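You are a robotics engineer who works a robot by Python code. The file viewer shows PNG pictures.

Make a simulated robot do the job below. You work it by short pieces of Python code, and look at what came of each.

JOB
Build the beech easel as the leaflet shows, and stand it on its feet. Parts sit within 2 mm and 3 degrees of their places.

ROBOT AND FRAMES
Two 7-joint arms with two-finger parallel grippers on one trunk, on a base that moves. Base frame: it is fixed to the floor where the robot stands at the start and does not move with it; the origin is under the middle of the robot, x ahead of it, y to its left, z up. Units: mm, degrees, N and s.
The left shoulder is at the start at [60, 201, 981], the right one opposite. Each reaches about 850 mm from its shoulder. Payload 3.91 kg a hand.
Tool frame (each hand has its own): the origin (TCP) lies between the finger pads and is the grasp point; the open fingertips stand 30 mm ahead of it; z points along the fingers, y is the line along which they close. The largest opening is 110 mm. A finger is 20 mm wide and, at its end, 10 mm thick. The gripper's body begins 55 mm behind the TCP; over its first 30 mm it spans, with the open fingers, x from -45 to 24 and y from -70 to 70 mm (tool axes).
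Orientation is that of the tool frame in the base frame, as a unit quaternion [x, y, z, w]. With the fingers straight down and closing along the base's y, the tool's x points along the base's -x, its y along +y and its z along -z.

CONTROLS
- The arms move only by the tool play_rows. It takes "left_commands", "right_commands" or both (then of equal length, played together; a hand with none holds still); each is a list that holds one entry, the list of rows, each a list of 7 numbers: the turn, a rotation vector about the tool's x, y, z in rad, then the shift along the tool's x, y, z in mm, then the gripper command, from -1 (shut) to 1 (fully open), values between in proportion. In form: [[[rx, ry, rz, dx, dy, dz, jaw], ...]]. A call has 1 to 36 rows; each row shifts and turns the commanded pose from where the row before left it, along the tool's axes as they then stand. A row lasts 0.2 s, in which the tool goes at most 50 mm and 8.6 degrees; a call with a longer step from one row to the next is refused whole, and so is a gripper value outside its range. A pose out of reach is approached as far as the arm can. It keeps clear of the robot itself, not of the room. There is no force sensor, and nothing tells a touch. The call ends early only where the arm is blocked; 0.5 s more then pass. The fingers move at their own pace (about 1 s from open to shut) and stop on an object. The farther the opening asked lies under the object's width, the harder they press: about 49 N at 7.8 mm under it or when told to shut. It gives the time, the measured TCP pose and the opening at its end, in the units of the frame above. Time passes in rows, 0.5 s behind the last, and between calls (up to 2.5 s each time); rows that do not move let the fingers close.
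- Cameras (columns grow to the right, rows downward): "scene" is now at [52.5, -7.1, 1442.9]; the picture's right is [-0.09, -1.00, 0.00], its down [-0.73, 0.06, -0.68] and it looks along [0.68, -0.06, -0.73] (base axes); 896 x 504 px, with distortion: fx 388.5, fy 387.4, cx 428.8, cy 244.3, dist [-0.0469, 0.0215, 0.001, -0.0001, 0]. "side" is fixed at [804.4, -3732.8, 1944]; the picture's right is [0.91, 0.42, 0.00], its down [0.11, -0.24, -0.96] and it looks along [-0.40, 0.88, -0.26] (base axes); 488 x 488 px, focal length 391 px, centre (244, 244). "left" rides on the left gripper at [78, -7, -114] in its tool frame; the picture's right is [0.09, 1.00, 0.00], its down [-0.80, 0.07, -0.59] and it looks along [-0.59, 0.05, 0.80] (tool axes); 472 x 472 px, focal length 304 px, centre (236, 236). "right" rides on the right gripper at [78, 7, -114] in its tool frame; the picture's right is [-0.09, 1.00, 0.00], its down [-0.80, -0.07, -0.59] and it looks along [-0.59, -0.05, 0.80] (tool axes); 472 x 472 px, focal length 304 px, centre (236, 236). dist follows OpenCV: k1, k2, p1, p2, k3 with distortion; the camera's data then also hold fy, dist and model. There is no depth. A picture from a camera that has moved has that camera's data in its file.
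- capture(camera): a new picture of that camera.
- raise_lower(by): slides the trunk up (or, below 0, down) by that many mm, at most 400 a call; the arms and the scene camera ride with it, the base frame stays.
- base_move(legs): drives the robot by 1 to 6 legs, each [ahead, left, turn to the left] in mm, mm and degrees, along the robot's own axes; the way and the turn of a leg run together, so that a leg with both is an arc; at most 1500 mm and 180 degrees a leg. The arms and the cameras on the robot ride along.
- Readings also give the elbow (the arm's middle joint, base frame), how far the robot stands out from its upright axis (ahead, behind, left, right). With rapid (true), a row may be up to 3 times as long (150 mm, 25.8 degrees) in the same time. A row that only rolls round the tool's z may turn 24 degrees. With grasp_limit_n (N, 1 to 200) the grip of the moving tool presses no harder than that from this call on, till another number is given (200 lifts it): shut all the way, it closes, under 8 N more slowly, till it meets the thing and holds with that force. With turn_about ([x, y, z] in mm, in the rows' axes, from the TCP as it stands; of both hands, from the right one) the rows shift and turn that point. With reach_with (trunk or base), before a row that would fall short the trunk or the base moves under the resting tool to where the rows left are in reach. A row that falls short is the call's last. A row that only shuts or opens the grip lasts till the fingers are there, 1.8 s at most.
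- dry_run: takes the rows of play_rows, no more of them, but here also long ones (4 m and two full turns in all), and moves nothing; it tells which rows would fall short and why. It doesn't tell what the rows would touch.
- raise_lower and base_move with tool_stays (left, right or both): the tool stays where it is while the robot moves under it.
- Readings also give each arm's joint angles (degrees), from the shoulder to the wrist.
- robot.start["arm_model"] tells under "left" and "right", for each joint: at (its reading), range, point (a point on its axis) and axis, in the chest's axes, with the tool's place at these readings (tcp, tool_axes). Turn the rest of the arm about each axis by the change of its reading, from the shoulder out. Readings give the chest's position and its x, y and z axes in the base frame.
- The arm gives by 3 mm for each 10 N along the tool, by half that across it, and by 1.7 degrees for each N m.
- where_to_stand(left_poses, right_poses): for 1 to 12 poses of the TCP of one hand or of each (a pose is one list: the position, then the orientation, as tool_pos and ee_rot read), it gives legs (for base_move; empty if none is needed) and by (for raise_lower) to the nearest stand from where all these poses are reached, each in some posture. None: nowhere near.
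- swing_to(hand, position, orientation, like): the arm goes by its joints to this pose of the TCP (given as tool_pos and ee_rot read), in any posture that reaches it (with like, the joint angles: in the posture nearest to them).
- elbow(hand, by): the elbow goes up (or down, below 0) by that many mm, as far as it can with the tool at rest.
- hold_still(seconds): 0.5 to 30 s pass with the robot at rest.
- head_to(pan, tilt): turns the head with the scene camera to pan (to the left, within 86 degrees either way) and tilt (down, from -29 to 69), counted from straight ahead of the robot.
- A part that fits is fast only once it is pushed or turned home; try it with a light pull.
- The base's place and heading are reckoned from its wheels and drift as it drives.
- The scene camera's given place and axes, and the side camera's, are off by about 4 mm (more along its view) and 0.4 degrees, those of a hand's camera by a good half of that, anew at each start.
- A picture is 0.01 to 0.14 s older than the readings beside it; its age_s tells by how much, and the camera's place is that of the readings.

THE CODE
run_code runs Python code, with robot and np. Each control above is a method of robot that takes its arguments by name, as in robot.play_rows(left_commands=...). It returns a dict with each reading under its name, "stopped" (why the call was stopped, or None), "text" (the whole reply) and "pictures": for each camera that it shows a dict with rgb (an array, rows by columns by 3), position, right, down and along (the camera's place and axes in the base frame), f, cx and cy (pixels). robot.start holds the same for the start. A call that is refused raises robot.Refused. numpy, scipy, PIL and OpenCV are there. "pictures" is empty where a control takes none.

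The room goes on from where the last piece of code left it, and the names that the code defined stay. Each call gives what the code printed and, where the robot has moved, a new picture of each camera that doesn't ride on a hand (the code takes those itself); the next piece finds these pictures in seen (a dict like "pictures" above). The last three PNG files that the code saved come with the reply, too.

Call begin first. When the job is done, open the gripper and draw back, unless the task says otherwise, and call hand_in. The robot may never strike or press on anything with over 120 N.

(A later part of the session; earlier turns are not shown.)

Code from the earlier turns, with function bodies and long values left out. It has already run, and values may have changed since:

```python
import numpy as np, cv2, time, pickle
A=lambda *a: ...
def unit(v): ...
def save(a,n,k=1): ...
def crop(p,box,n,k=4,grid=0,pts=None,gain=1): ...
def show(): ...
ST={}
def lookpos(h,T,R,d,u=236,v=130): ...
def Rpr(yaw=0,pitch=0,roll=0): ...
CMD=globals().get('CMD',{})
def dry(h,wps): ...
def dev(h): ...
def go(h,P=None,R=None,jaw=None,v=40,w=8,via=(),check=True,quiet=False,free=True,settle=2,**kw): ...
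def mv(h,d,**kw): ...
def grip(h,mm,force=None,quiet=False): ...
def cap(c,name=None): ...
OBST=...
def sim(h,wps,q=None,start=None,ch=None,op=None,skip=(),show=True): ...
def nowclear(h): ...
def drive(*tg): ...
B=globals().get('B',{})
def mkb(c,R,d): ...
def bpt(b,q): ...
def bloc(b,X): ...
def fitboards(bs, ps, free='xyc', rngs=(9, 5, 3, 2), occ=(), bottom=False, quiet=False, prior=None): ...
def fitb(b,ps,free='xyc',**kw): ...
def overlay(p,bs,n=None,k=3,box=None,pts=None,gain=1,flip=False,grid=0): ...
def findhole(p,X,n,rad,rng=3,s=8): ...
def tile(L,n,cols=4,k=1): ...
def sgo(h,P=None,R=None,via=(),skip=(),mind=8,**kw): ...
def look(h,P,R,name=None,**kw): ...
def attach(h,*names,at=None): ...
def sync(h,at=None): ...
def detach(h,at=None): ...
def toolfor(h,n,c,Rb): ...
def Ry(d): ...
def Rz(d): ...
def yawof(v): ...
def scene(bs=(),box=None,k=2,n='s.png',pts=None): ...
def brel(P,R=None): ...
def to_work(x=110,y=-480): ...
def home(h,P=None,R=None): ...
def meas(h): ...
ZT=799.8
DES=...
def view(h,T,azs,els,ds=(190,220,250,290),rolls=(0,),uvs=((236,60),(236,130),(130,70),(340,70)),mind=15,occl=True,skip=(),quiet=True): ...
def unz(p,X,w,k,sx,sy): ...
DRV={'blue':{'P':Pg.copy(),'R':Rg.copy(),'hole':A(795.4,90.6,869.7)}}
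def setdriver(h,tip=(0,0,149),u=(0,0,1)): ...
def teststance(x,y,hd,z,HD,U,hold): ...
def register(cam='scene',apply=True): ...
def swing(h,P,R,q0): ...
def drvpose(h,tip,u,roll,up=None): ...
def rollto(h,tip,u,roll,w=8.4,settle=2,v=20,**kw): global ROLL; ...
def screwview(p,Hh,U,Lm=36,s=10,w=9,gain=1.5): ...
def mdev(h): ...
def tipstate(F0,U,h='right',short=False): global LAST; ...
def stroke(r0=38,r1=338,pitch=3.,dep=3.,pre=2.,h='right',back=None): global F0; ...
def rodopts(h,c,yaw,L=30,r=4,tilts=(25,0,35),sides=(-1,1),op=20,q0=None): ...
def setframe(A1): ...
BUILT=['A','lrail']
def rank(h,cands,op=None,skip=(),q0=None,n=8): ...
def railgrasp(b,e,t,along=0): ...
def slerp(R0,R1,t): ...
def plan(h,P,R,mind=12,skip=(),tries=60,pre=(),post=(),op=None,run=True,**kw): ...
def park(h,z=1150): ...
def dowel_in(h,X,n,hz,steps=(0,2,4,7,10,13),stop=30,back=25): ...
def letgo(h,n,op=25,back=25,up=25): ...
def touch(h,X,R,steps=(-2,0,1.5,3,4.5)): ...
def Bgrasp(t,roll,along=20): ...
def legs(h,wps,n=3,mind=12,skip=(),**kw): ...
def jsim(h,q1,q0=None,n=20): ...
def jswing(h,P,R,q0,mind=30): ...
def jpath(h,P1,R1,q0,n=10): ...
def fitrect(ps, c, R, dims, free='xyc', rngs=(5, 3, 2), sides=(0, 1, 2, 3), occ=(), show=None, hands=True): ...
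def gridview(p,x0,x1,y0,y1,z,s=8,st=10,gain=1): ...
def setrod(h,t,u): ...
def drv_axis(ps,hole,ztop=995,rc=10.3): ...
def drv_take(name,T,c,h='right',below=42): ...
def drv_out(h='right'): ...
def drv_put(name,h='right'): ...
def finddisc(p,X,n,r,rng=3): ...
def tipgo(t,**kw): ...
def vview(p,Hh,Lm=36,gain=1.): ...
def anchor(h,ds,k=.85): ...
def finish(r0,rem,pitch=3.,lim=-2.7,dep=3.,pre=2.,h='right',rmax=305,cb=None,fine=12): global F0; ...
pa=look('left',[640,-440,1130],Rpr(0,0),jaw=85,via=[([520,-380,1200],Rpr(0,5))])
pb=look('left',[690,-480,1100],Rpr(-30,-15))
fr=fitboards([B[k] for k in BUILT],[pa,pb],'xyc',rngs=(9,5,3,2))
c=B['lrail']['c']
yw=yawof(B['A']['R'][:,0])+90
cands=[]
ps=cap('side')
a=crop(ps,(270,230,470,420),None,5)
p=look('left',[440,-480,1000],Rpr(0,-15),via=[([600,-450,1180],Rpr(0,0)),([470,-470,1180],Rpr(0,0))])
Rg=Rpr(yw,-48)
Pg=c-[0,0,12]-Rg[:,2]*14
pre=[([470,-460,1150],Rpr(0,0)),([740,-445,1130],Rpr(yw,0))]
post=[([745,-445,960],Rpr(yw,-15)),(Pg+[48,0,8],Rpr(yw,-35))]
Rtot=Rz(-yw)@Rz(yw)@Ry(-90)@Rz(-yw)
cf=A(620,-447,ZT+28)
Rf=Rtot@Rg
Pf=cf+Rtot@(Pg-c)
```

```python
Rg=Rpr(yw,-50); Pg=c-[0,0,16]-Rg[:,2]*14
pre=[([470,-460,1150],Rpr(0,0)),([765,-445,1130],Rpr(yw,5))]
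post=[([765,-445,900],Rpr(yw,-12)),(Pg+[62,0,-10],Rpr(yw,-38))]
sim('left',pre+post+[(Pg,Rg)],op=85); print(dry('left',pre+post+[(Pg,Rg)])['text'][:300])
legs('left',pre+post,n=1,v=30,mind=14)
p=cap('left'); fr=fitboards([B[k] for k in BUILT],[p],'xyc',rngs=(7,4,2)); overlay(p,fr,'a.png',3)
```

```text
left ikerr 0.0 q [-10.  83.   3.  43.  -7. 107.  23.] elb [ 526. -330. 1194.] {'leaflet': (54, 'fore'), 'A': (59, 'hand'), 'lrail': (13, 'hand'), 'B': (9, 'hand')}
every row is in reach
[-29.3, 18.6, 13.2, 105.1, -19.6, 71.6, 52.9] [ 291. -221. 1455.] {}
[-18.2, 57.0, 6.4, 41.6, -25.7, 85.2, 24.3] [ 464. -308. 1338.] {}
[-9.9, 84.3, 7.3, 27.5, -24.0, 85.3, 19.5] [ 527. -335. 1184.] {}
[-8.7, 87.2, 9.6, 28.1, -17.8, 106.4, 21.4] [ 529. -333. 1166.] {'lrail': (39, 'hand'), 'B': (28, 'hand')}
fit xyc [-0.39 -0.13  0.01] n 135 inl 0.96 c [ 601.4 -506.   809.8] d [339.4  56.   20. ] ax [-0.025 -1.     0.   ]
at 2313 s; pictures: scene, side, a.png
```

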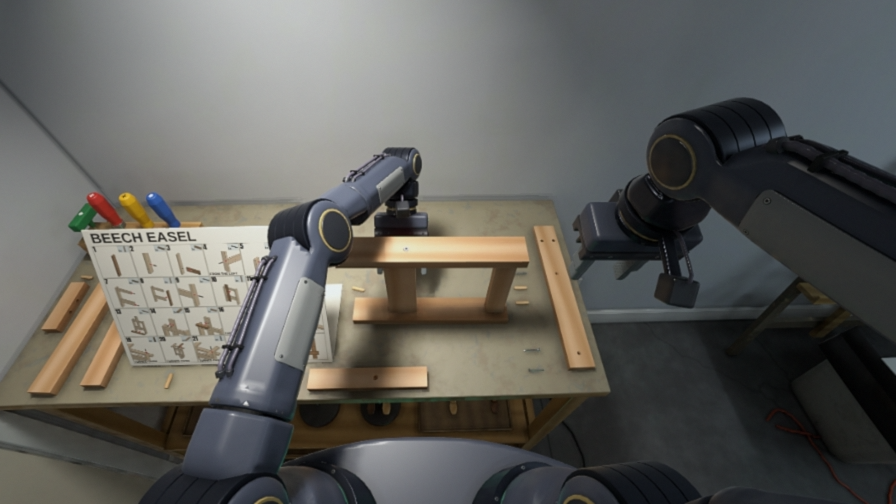

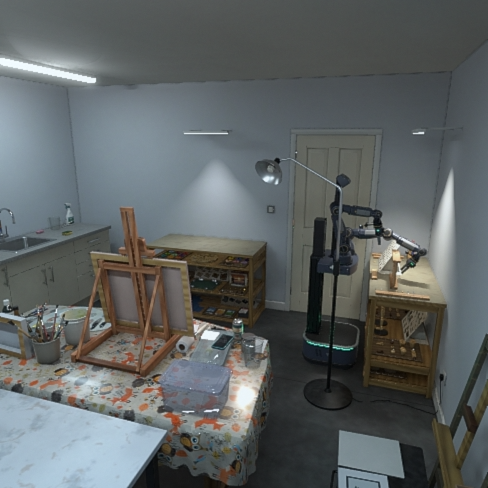

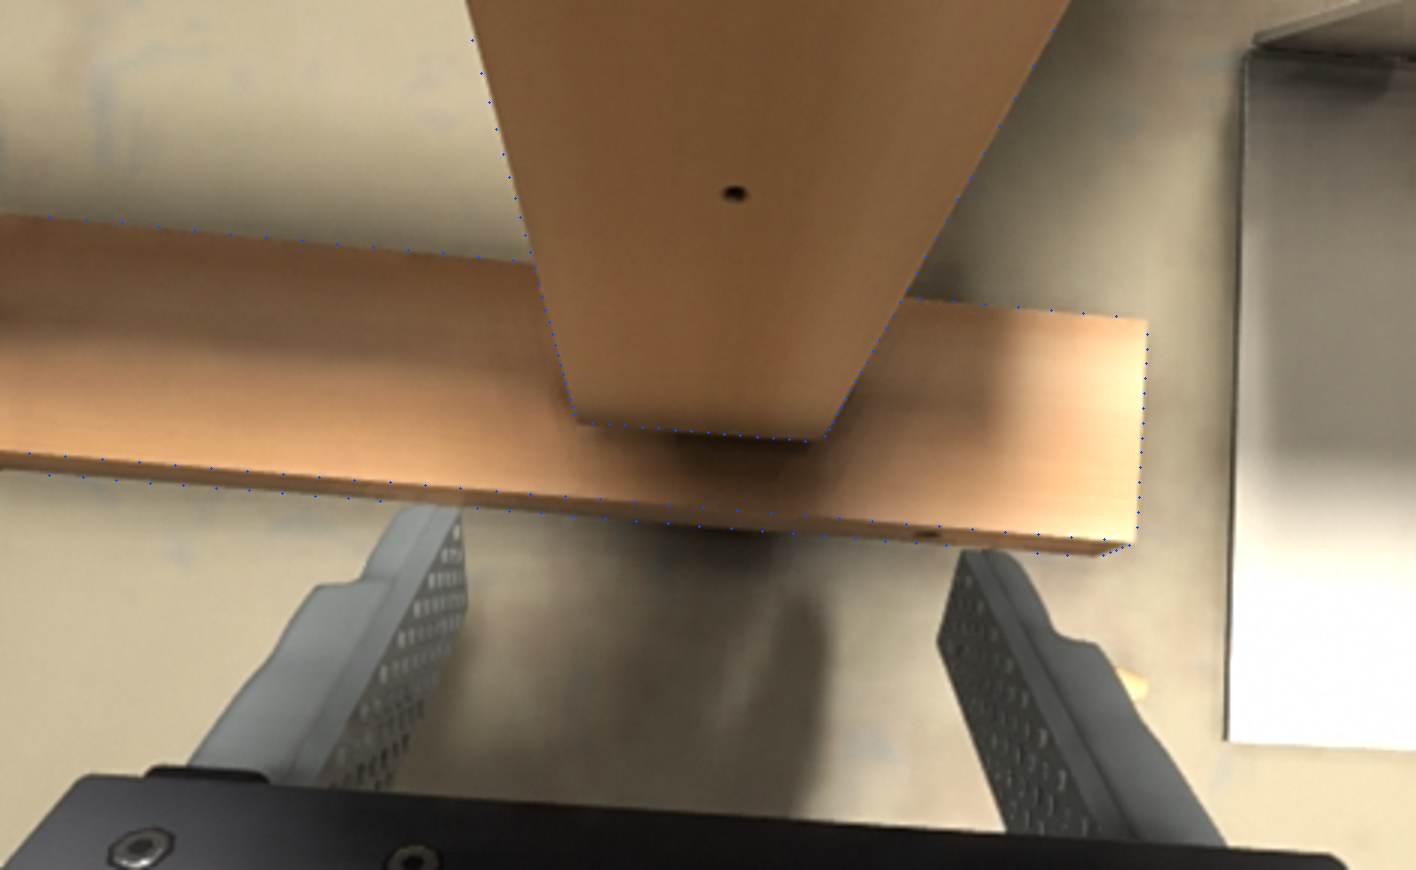

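```python
setframe(fr[0]); c=B['lrail']['c']; Rg=Rpr(yw,-52); Pg=c+[0,0,3]-Rg[:,2]*14
via=[(Pg+[35,0,4],Rpr(yw,-47))]
sim('left',via+[(Pg,Rg)],op=85)
sgo('left',Pg,Rg,via=via,v=12,mind=10); print(ST['left_joint angles'])
grip('left',0); attach('left',*BUILT)
go('left',Pg+[0,0,15],Rg,v=5,free=False); sync('left')
p=cap('left'); overlay(p,[B[k] for k in BUILT],'a.png',3)
```

```text
left ikerr 0.0 q [ -9.  82.   7.  42.  -8. 111.  25.] elb [ 527. -323. 1196.] {'leaflet': (53, 'fore'), 'lrail': (13, 'hand'), 'B': (23, 'hand')}
left at [ 613.  -445.8  931.7] err [-1.   0.5  0.9] rot [0.1 0.1 0.2] open 84.4 elb [ 527. -314. 1192.] 
[-7.1, 81.8, 11.6, 42.4, -12.0, 111.2, 26.8]
left opening 59.8 dev [-0.5  0.4  0.3] [ 0.1  0.1 -0.2]
left at [ 614.4 -446.2  946.5] err [0.5 0.1 0.7] rot [ 0.  -0.2 -0.2] open 59.8 elb [ 529. -308. 1203.]
at 2319 s; pictures: scene, side, a.png
```

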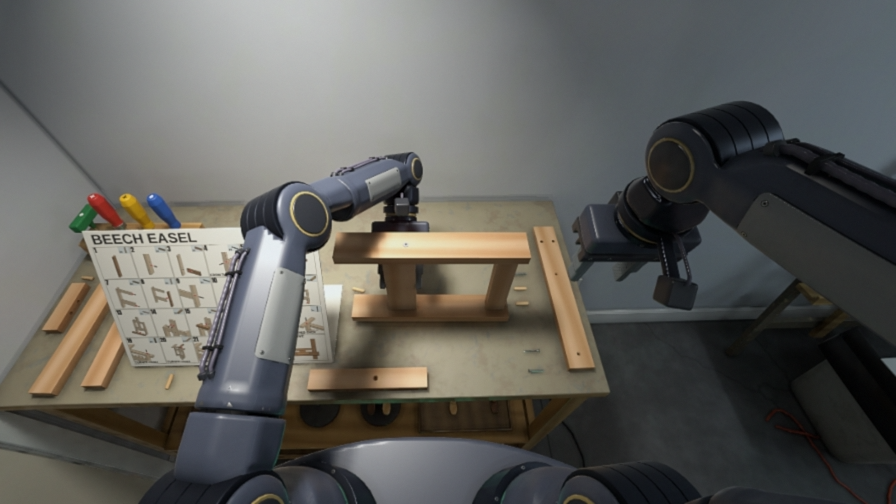

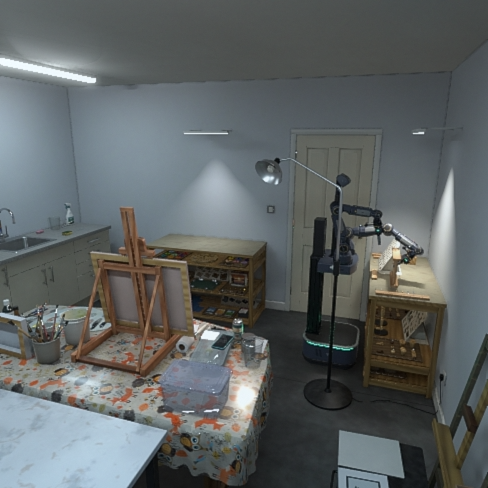

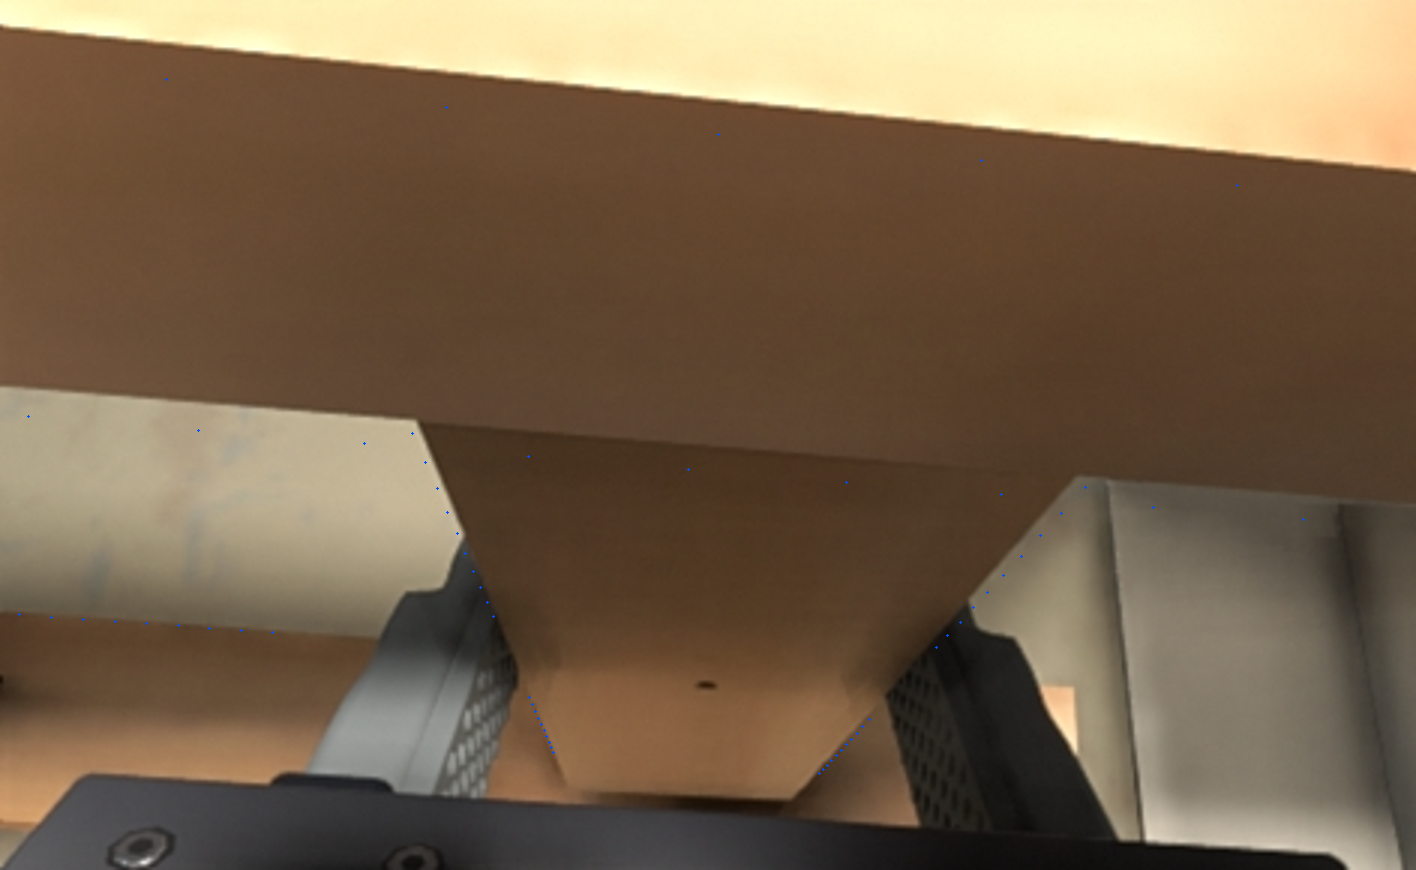

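```python
Rlf=Rz(-yw)@Rz(yw)@Ry(-90)@Rz(-yw)@B['lrail']['R']; print(Rlf.round(3))
Pf,Rf=toolfor('left','lrail',A(620,-447,ZT+28),Rlf); P0,R0=CMD['left']
wps=[(P0+[0,0,12],R0),(A(620,-446,950),slerp(R0,Rf,.5)),(Pf+[0,0,80],Rf),(Pf+[0,0,14],Rf)]
sim('left',wps); print(dry('left',wps)['text'][:200])
go('left',*wps[-1],via=wps[:-1],v=15,w=4); sync('left'); print(ST['left_joint angles'],nowclear('left'))
p=view('right',A(620,-600,840),azs=(80,95,65),els=(35,45),ds=(330,380),skip=BUILT)
fr=fitboards([B[k] for k in BUILT],[p,cap('left')],'xyzabc',rngs=(9,5,3,2)); overlay(p,fr,'a.png',3); print(fr[0]['R'].round(3))
```

```text
[[ 1.    -0.     0.   ]
 [-0.    -1.     0.001]
 [ 0.    -0.001 -1.   ]]
left ikerr 0.0 q [-64.  86. -50. 115. -18. -23.  73.] elb [ 334. -563. 1263.] {'leaflet': (38, 'held'), 'table': (14, 'held'), 'f1': (29, 'held'), 'ohand': (39, 'upper')}
every row is in reach
left at [ 608.6 -447.6  853.5] err [ 0.4 -0.7  0.9] rot [-0.1  0.4 -0.2] open 59.7 elb [ 298. -592. 1221.] 
[-70.8, 94.1, -57.7, 114.8, -34.6, -28.1, 97.8] {'leaflet': (38, 'held'), 'table': (14, 'held'), 'f1': (30, 'held'), 'ohand': (42, 'upper'), 'oarm': (44, 'upper')}
view right d 330 az 80 el 35 roll 0 (236, 60) {}
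fit xyzabc [-1.65 -0.54 -1.97  0.4   0.34 -0.21] n 473 inl 0.82 c [ 727.6 -507.8  839.9] d [339.4  56.   20. ] ax [-0.005 -1.    -0.007]
[[-0.005 -0.007  1.   ]
 [-1.     0.007 -0.005]
 [-0.007 -1.    -0.007]]
at 2329 s; pictures: scene, side, a.png
```

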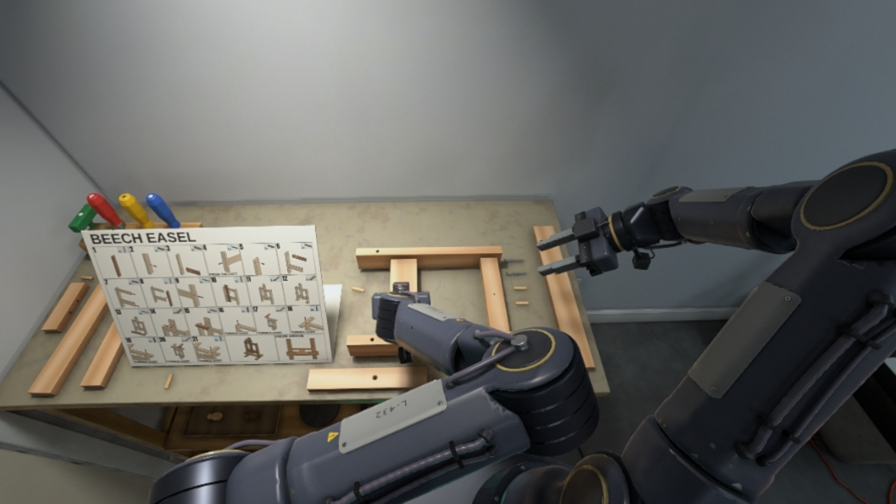

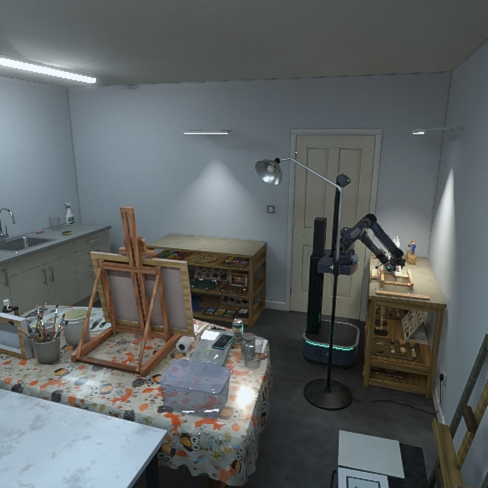

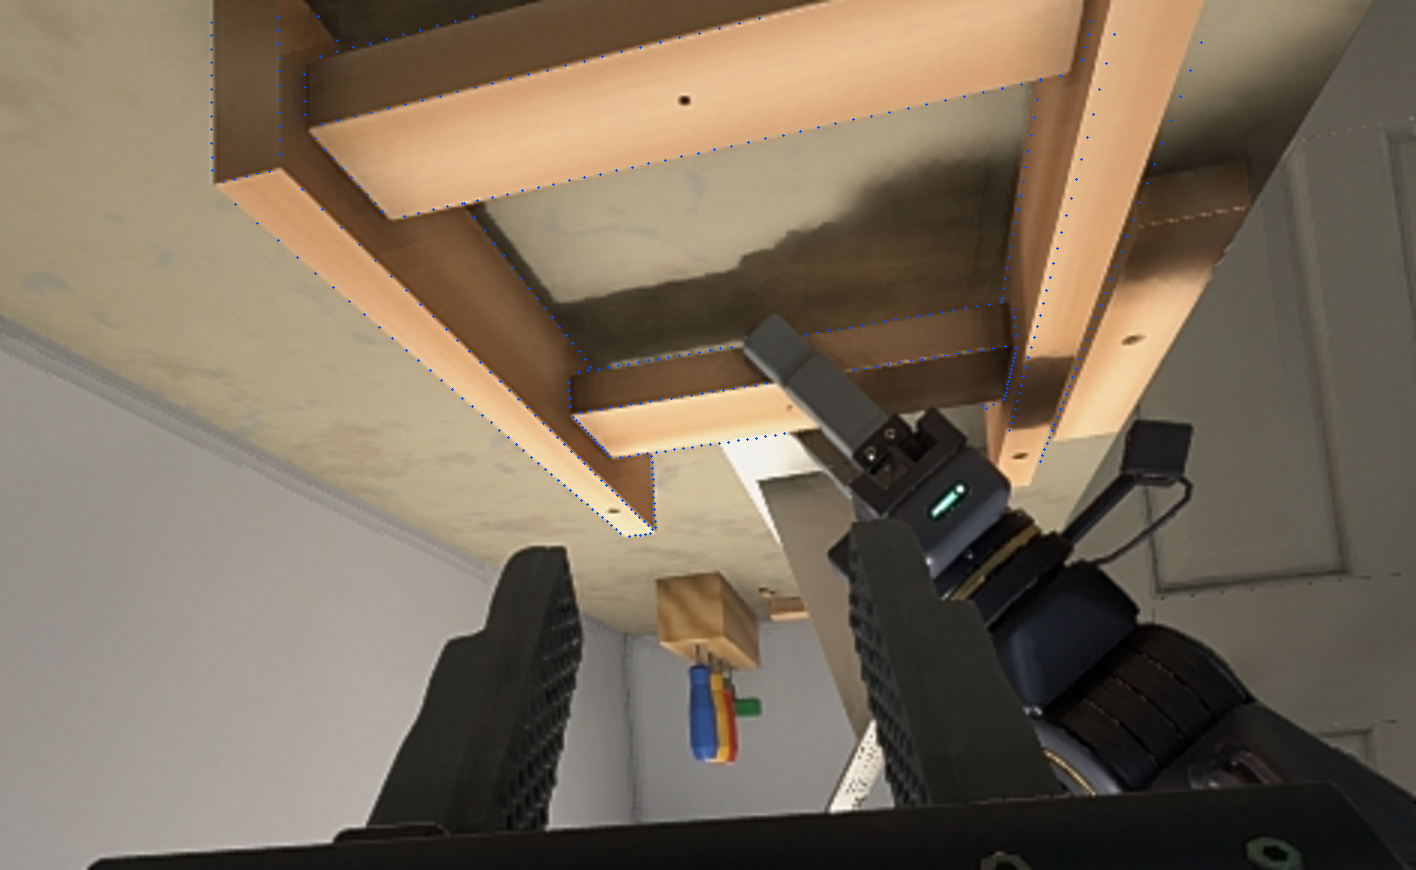

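```python
mv('left',[0,0,-10],v=5,free=False); mv('left',[0,0,-3.5],v=1.5,free=False)
grip('left',85); detach('left'); A_=B['A']; A_=mkb([A_['c'][0]-1.5,A_['c'][1],ZT+28],np.array([[0,-1,0],[0,0,-1],[1,0,0]],float).T,A_['d']); setframe(A_)
P,R=CMD['left']; go('left',P-R[:,2]*50+[0,0,15],R,v=15,quiet=True); go('left',CMD['left'][0]+[0,30,150],Rpr(-10,25),v=30,quiet=True); park('left')
plan('right',[690,-650,930],Rpr(0,0),pre=[(CMD['right'][0]+[0,0,70],CMD['right'][1])]); p1=cap('right'); p2=look('right',[560,-650,930],Rpr(0,0)); p3=look('right',[560,-450,950],Rpr(0,0)); p4=look('right',[690,-450,950],Rpr(0,0)); p5=look('right',[640,-560,1080],Rpr(90,0))
PS=[p1,p2,p3,p4,p5]
a=fitb(B['A'],PS,'xyc',occ=[B['lrail'],B['urail'],B['B']]); b=fitb(B['B'],PS,'xyc',occ=[B['lrail'],B['urail'],B['A']])
a=fitb(a,PS,'xyzcLT',occ=[B['lrail'],B['urail'],B['B']],rngs=(3,2)); b=fitb(b,PS,'xyzcLT',occ=[B['lrail'],B['urail'],B['A']],rngs=(3,2))
l=fitb(B['lrail'],PS,'yzacW',occ=[a,b],rngs=(5,3,2)); u=fitb(B['urail'],PS,'yzacW',occ=[a,b],rngs=(5,3,2)); print(l['R'].round(3),u['R'].round(3))
tile([overlay(p,[a,b,l,u],k=2) for p in (p1,p2,p3,p5)],'a.png',2)
```

```text
left at [ 608.2 -446.8  843.1] err [0.1 0.2 0.3] rot [-0.1  0.1 -0.2] open 59.7 elb [ 296. -592. 1208.] 
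left at [ 607.1 -447.   840.2] err [-1.1  0.   0.9] rot [-0.6 -0.2 -0.1] open 59.7 elb [ 297. -595. 1202.] 
left opening 84.5 dev [0.2 1.8 0.8] [-0.  -0.3 -0. ]
plan left try 0 {}
left home None [-9.6, -10.8, 5.3, 113.7, -21.8, 73.3, 18.8]
plan right try 0 {}
fit xyc [ 0.7  -0.4  -0.03] n 180 inl 1.0 c [ 728.4 -507.7  827.8] d [339.4  56.   20. ] ax [-0.001 -1.     0.   ]
fit xyc [ 0.37 -0.23  0.21] n 182 inl 0.91 c [ 509.4 -507.5  827.8] d [339.4  56.   20. ] ax [ 0.004 -1.     0.   ]
fit xyzcLT [ 0.55  0.13 -1.24  0.02  0.24  0.16] n 180 inl 1.0 c [ 729.  -507.6  826.6] d [339.6  56.   20.2] ax [-0. -1.  0.]
fit xyzcLT [ 0.18 -0.41 -1.85 -0.01 -0.35  0.04] n 185 inl 0.98 c [ 509.6 -507.9  826. ] d [339.1  56.   20. ] ax [ 0.004 -1.     0.   ]
fit yzacW [-0.64  0.27  0.24  0.17 -0.75] n 276 inl 0.95 c [ 618.4 -447.9  828.1] d [198.7  59.   19.4] ax [1.    0.003 0.   ]
fit yzacW [-0.34 -1.01 -0.73 -0.04  0.22] n 258 inl 0.95 c [ 618.4 -647.4  826.8] d [198.7  39.7  19.4] ax [ 1.    -0.001  0.   ]
[[ 1.     0.003 -0.   ]
 [ 0.003 -1.     0.004]
 [ 0.    -0.004 -1.   ]] [[ 1.    -0.001 -0.   ]
 [-0.001 -1.    -0.013]
 [ 0.     0.013 -1.   ]]
at 2354 s; pictures: scene, side, a.png
```

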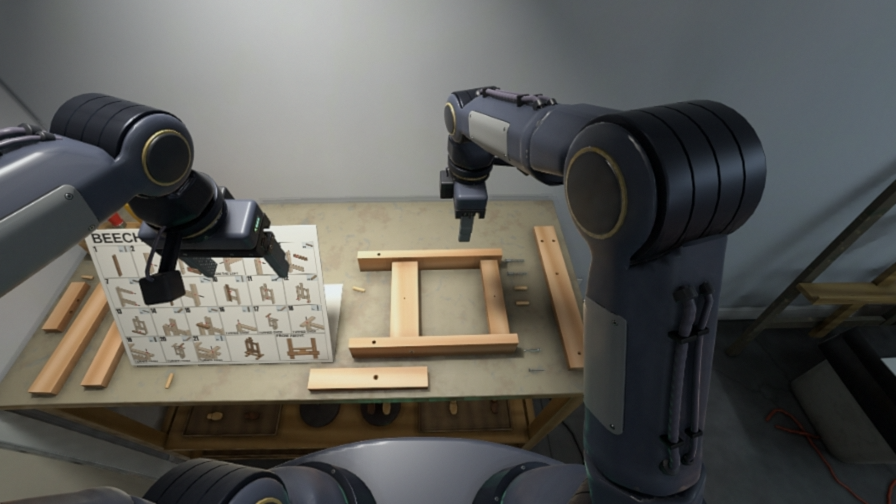

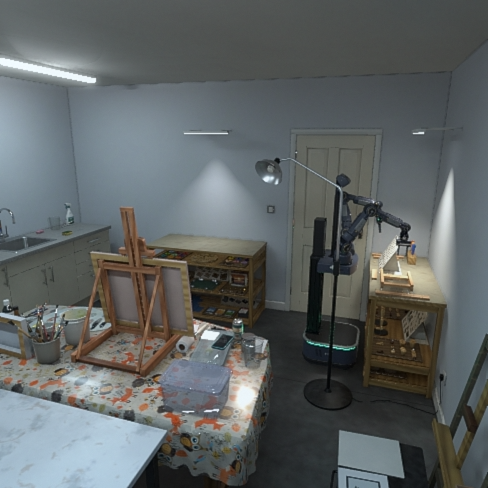

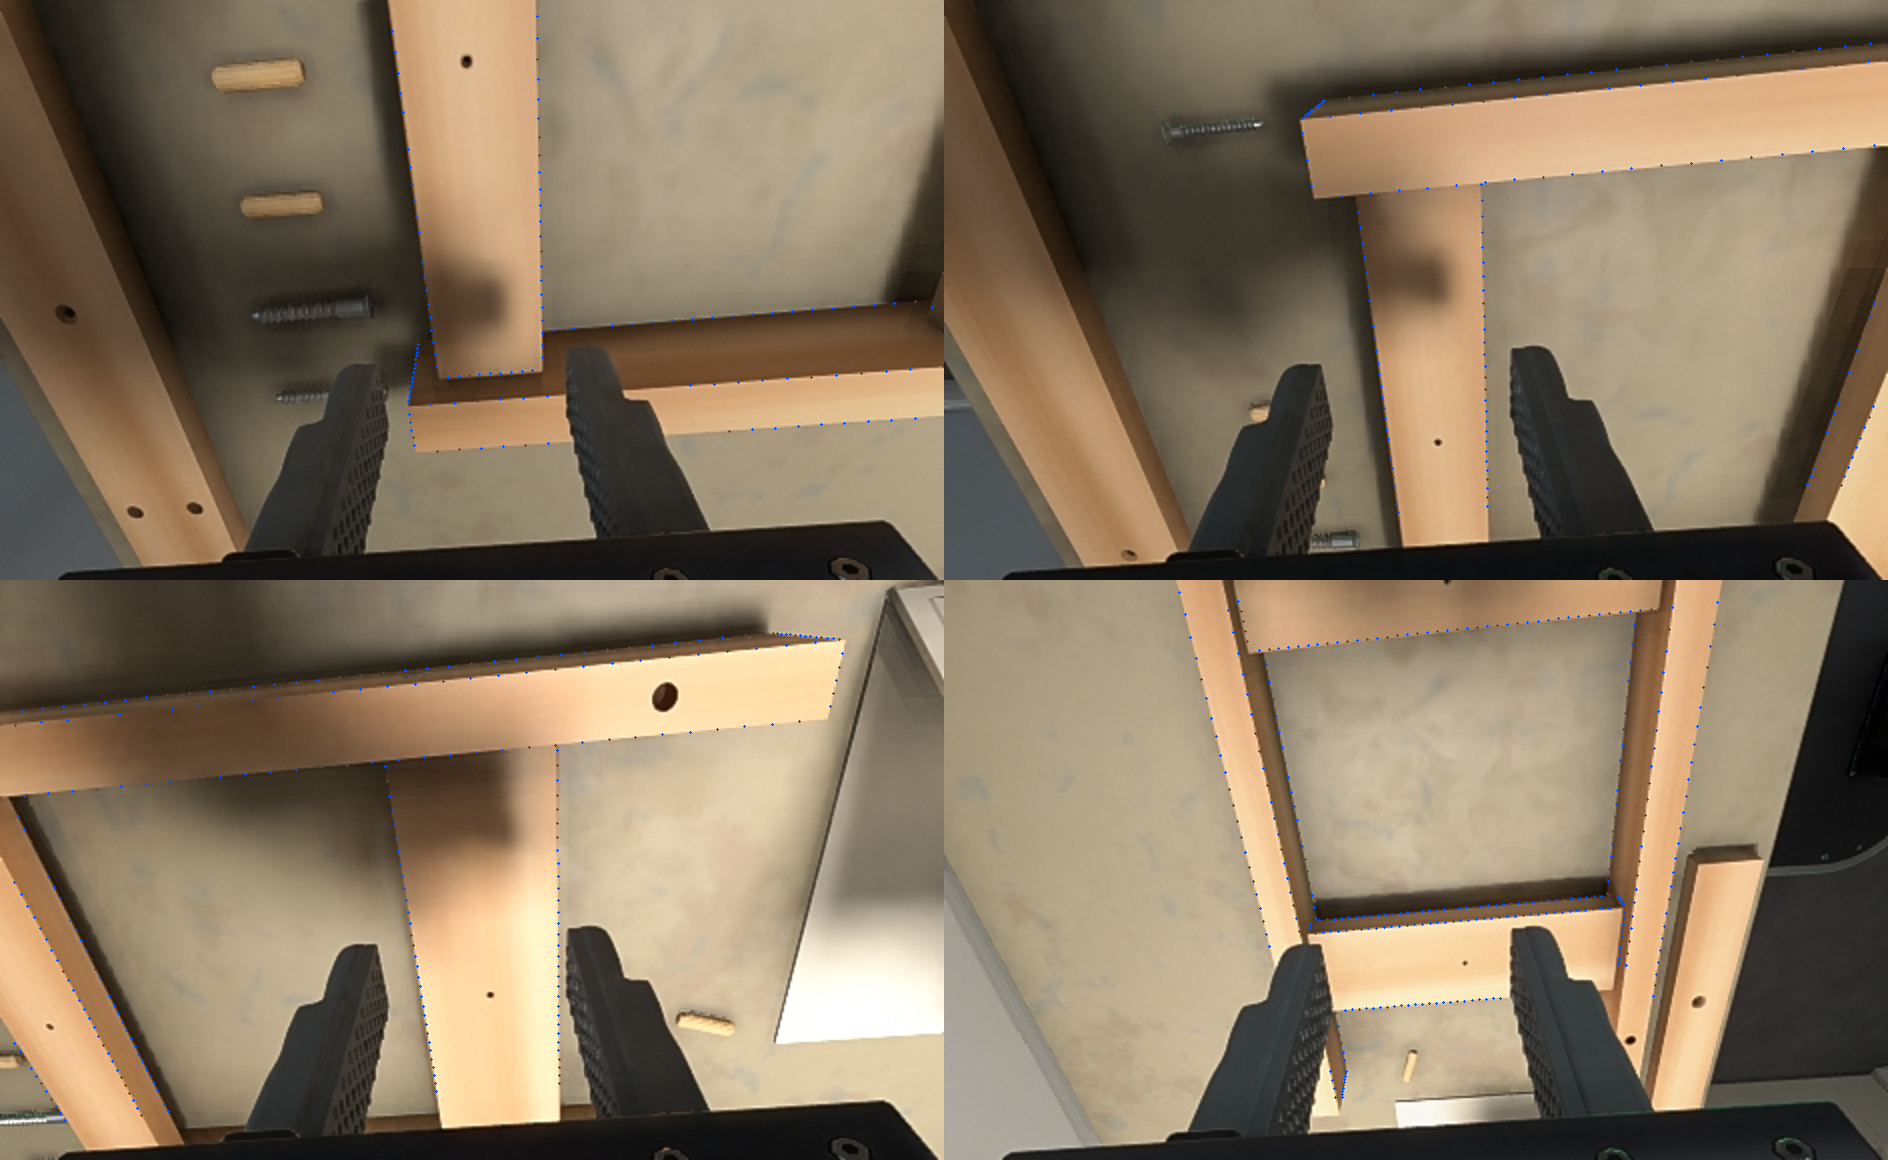

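```python
for k in('lrail','urail'): DES[k]['c'][0]=99.65; DES[k]['d'][0]=199.3
DES['B']['c'][0]=209.3; DES['lrail']['d'][1]=59.4
setframe(mkb([728.8,-507.6,ZT+27.8],Rz(0.1)@B['A']['R'],B['A']['d']))
ZF=ZT+27.8+9.7
def holeat(h,X,r,offs=((0,0),(90,0)),d=150,rng=3,jaw=None):
    # look at a hole from nearly straight above, from several yaws
    obs_=[];Xs=[];L=[]
    for yaw,tilt in offs:
        R=Rpr(yaw,-12+tilt); P=lookpos(h,X,R,d,236,110); plan(h,P,R,mind=10,jaw=jaw); p=cap(h); Y,rr,sc,a=findhole(p,X,[0,0,1],r,rng); Xs.append(Y); L.append(a); print('  hole',Y.round(2),round(rr,1),round(sc,2))
    return np.mean(Xs,0),L
PL,L1=holeat('right',A(619,-447.7,ZF),1.6,d=190); PU,L2=holeat('right',A(619,-647.4,ZF),1.6,offs=((90,0),(0,0)),d=190)
print(PL,PU,np.linalg.norm(PL-PU)); m=B['mast']; print(m)
ML,L3=holeat('right',bpt(m,[-160,0,8]),3.6,offs=((0,0),),d=180,rng=5); p1=cap('right'); MU,L4=holeat('right',bpt(m,[40,0,8]),3.6,offs=((0,0),),d=180,rng=5); p2=cap('right')
p3=look('right',[790,-812,920],Rpr(0,0)); m=fitb(m,[p1,p2,p3],'xyzcLW',rngs=(7,4,2)); print(bloc(m,ML),bloc(m,MU),np.linalg.norm(ML-MU))
tile(L1+L2+L3+L4,'b.png',6,2); tile([overlay(p,[m],k=2) for p in(p1,p3)],'a.png',2)
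```

```text
plan right try 0 {}
  hole [ 619.12 -447.82  837.3 ] 1.2 0.46
plan right try 0 {'leaflet': (21, 'fore')}
  hole [ 618.88 -446.82  837.3 ] 1.4 0.41
plan right try 0 {}
  hole [ 618.75 -647.4   837.3 ] 1.0 0.4
plan right try 0 {}
  hole [ 619.25 -648.52  837.3 ] 1.2 0.48
[ 619.    -447.325  837.3  ] [ 619.    -647.962  837.3  ] 200.6375
{'c': array([ 648.896, -811.933,  807.37 ]), 'R': array([[ 1., -0.,  0.],
       [ 0.,  1.,  0.],
       [ 0.,  0.,  1.]]), 'd': array([380.,  52.,  16.])}
plan right try 0 {'mast': (21, 'hand'), 'urail': (20, 'hand')}
  hole [ 488.15 -810.88  815.37] 4.2 0.25
plan right try 0 {'mast': (21, 'hand')}
  hole [ 688.52 -811.54  815.37] 4.2 0.27
fit xyzcLW [-0.34  0.52  0.95 -0.22  0.87  0.06] n 101 inl 1.0 c [ 648.6 -811.4  808.3] d [380.9  52.1  16. ] ax [ 1.    -0.004  0.   ]
[-160.412   -0.025    7.05 ] [39.964  0.008  7.05 ] 200.3760830083458
at 2370 s; pictures: scene, side, a.png
```

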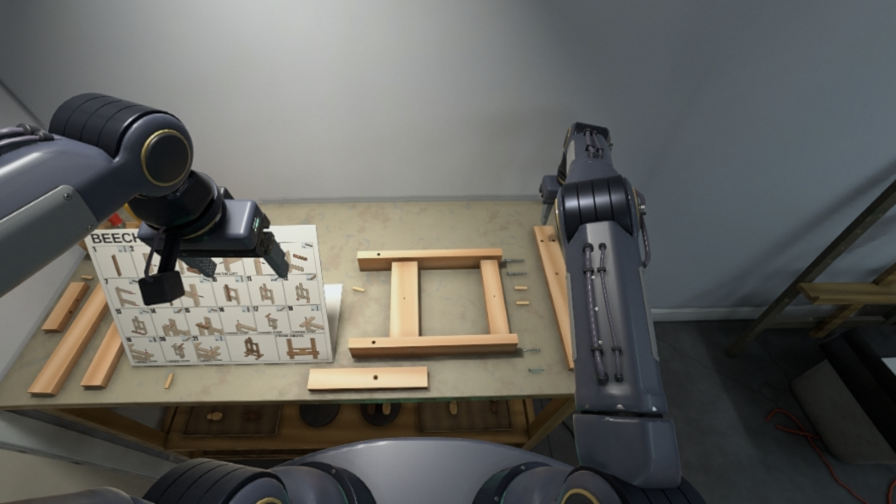

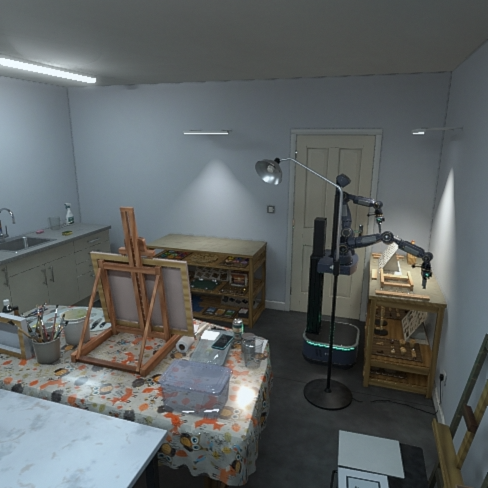

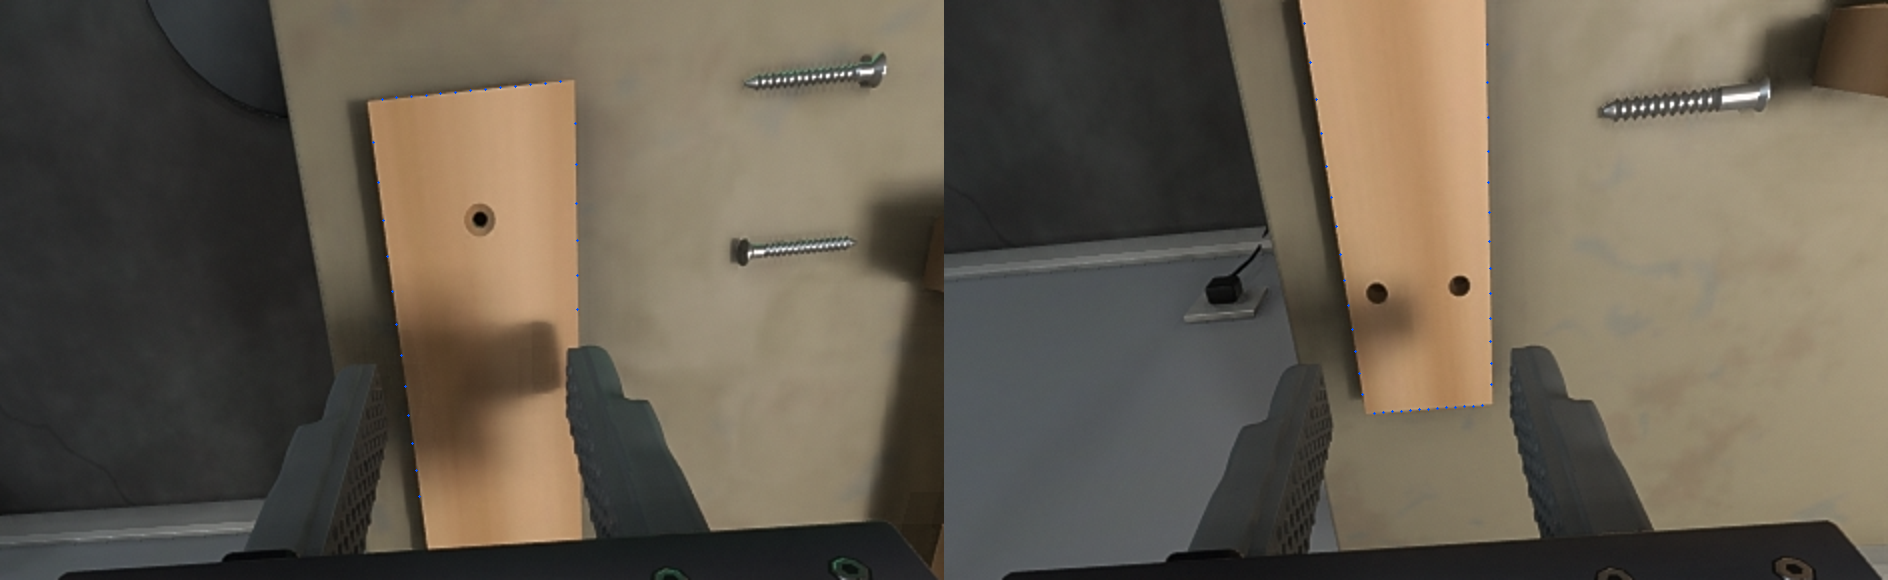

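```python
m=mkb([m['c'][0],m['c'][1],ZT+8],m['R'],[380.6,52,16]); B['mast']=m
Rg=Rpr(yawof(m['R'][:,0]),0); Pg=A(m['c'][0],m['c'][1],ZT+32.5)
sgo('right',Pg+[0,0,45],Rg,jaw=70,quiet=True); anchor('right',[mdev('right')],.6); sgo('right',Pg,Rg,v=12,skip=['table'],mind=4); grip('right',0); attach('right','mast')
go('right',Pg+[0,0,110],Rg,v=15,quiet=True); sync('right')
ex=unit(PU-PL); Rm=Rz(yawof(ex)); cm=(PL+PU)/2+ex*(160.4-100.2)+[0,0,8]
Pf,Rf=toolfor('right','mast',cm,Rm)
plan('right',Pf+[0,0,7],Rf,pre=[(A(630,-700,950),Rpr(-45,0))],post=[(Pf+[0,0,70],Rf)],mind=6,v=20,w=6); sync('right'); print(ST['right_joint angles'],dev('right'))
p=cap('right'); mm=fitb(B['mast'],[p],'xc',rngs=(3,2)); Y,r,sc,a=findhole(p,bpt(B['mast'],[40,0,8]),[0,0,1],4.2); print(Y,bloc(B['mast'],Y),r,sc)
fr=fitboards([B[k] for k in BUILT],[p],'xy',rngs=(3,2),occ=[B['mast']])
overlay(p,[mm]+fr,'a.png',3)
```

```text
right at [ 646.7 -811.2  831.8] err [-1.9  0.2 -0.5] rot [0.  0.1 0.2] open 69.6 elb [ 485. -703. 1281.] 
right opening 51.9 dev [-1.5  0.5  0.1] [-0.1 -0.   0.2]
plan right try 0 {'lrail': (7, 'held'), 'urail': (7, 'held')}
right at [ 617.1 -608.6  875.9] err [-1.9 -1.1 -0.8] rot [0.3 0.1 0.3] open 51.9 elb [ 417. -495. 1294.] DEVIATES
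[-46.2, 75.8, -59.0, 94.4, 55.7, 47.6, 59.8] (array([-1.9, -1.1, -0.8]), array([0.3, 0.1, 0.3]))
fit xc [-1.63  0.5 ] n 21 inl 1.0 c [ 617.4 -607.8  852.3] d [380.6  52.   16. ] ax [ 0.009 -1.    -0.   ]
[ 616.875 -648.344  860.3  ] [40.5   -2.125  8.   ] 3.6 0.2513988370703552
fit xy [-0.27 -0.7 ] n 66 inl 0.71 c [ 728.5 -508.3  827.6] d [339.4  56.   20. ] ax [ 0.002 -1.     0.   ]
at 2381 s; pictures: scene, side, a.png
```

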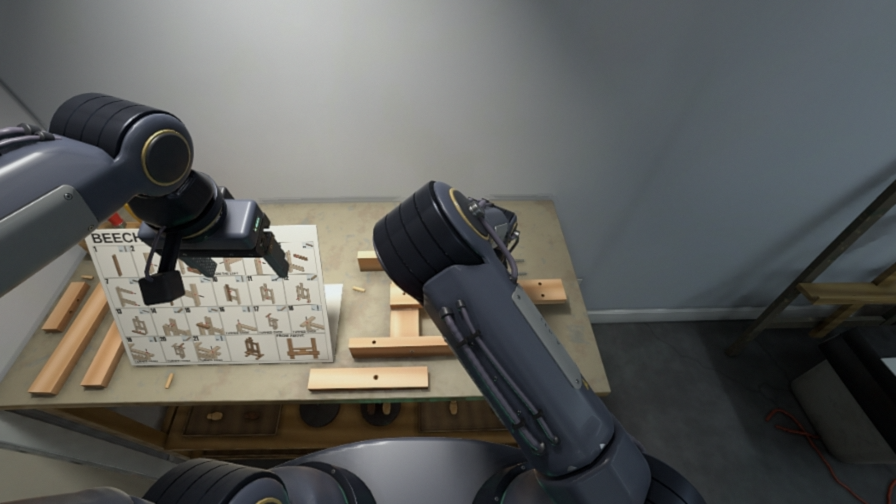

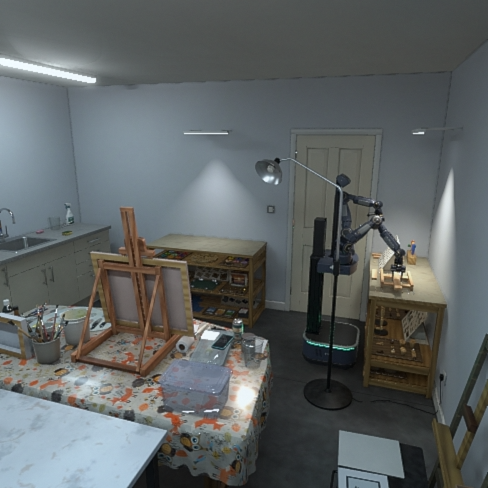

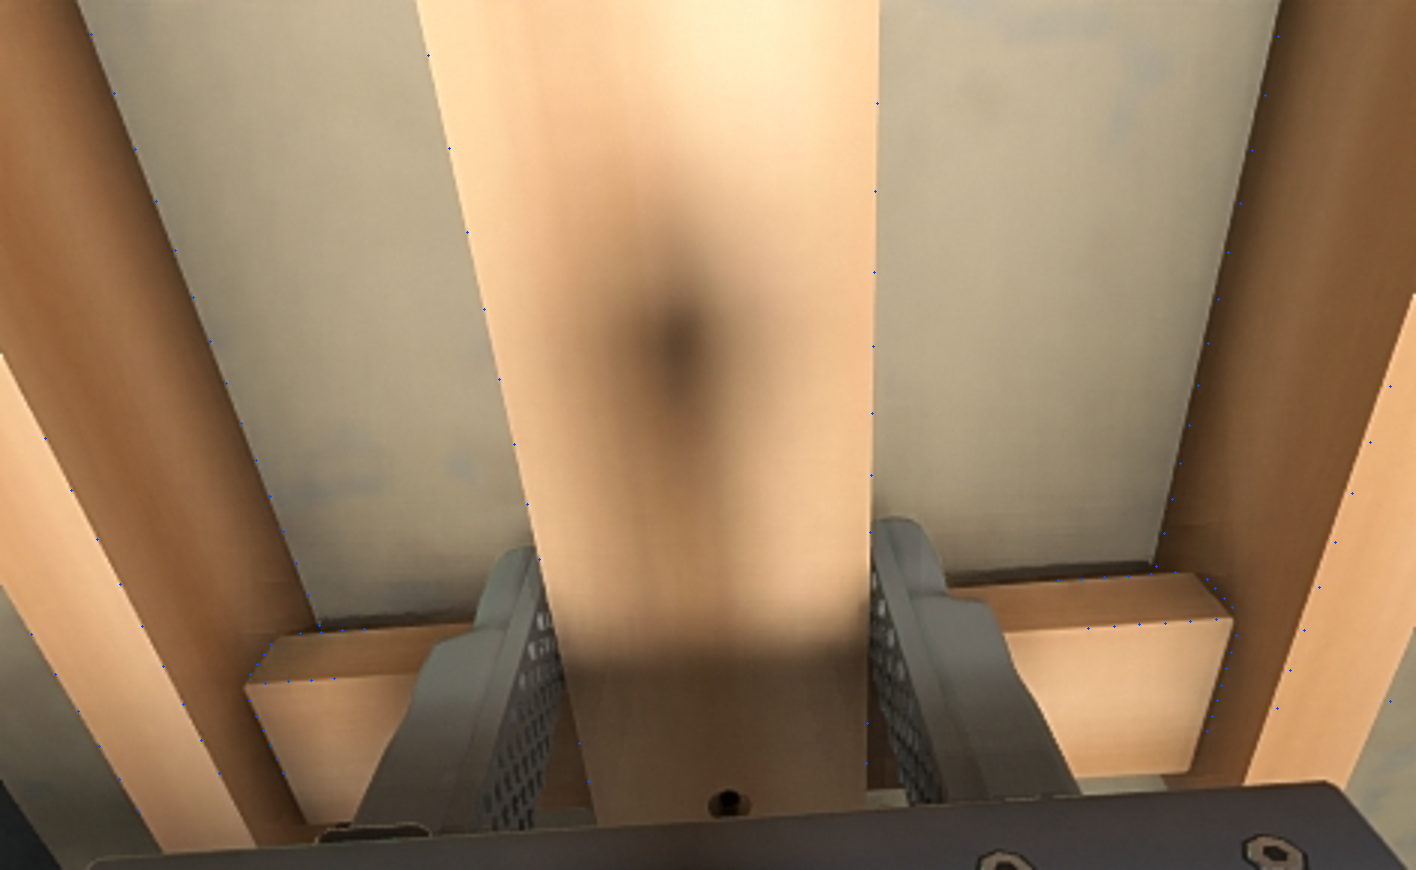

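```python
import glob,os
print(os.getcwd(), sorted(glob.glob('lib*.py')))
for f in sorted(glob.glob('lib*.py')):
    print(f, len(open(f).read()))
show()
print(Pf,Rf)
print(CMD['right'])
```

```text
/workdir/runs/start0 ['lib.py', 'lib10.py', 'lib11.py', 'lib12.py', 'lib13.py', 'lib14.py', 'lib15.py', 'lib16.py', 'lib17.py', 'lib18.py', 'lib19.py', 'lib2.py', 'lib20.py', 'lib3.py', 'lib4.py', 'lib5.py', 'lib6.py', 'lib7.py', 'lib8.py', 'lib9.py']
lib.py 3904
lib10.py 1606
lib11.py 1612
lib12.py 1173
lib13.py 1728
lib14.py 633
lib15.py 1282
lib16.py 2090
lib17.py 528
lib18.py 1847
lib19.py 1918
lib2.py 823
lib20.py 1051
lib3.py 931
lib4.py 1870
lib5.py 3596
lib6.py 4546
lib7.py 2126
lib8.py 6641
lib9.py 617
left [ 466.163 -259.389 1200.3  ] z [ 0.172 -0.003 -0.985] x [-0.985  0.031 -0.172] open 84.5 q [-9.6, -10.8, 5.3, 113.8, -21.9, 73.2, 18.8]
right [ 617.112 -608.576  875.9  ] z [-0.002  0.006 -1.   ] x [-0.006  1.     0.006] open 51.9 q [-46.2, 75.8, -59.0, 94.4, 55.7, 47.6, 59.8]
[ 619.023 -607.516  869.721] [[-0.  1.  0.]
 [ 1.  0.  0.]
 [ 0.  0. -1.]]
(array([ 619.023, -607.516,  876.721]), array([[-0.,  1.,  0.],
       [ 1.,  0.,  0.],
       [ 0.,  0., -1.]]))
at 2381 s; pictures: none, as the robot has not moved
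```

```python
print(OBST.keys()); print({k:(b['c'].round(1),b['d']) for k,b in B.items()}); print(DRV)
print({k:(b['c'].round(1),b['d']) for k,b in DES.items()})
p=cap('right'); save(p['rgb'],'a.png',2); scene([],k=2)
```

```text
dict_keys(['leaflet', 'table', 'back', 'door', 'handle', 'lamp', 'block', 'yellow', 'red', 'green', 'rib1', 'rib2', 'blue'])
{'A': (array([ 728.8, -507.6,  827.6]), array([339.4,  56. ,  20. ])), 'mast': (array([ 619. , -607.8,  852.3]), array([380.6,  52. ,  16. ])), 'lrail': (array([ 619. , -447.8,  827.6]), array([199.3,  59.4,  19.4])), 'f1': (array([ 451.3, -376.3,  808.8]), array([237.637,  40.049,  18.   ])), 'B': (array([ 509.5, -508. ,  827.6]), array([339.4,  56. ,  20. ])), 'f2': (array([564., 172., 808.]), array([238.,  40.,  18.])), 'ledge': (array([587., 257., 808.]), array([300.,  45.,  18.])), 'clamp': (array([632., 324., 808.]), array([120.,  32.,  18.])), 'urail': (array([ 619.4, -647.6,  827.6]), array([199.3,  39.5,  19.4]))}
{'blue': {'P': array([795.525,  90.85 , 953.3  ]), 'R': array([[-0., -1.,  0.],
       [-1.,  0.,  0.],
       [ 0.,  0., -1.]]), 'hole': array([795.15,  90.6 , 869.7 ]), 'ob': (array([798.,  92., 933.]), array([[1., 0., 0.],
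       [0., 1., 0.],
       [0., 0., 1.]]), array([17., 17., 65.]))}}
{'A': (array([-10. ,   0. , 169.7]), array([339.4,  56. ,  20. ])), 'lrail': (array([ 99.6,   0. , 109.7]), array([199.3,  59.4,  19.4])), 'urail': (array([ 99.6,   0. , 309.5]), array([199.3,  39.5,  19.4])), 'B': (array([209.3,   0. , 169.7]), array([339.4,  56. ,  20. ]))}
at 2381 s; pictures: a.png, s.png
```

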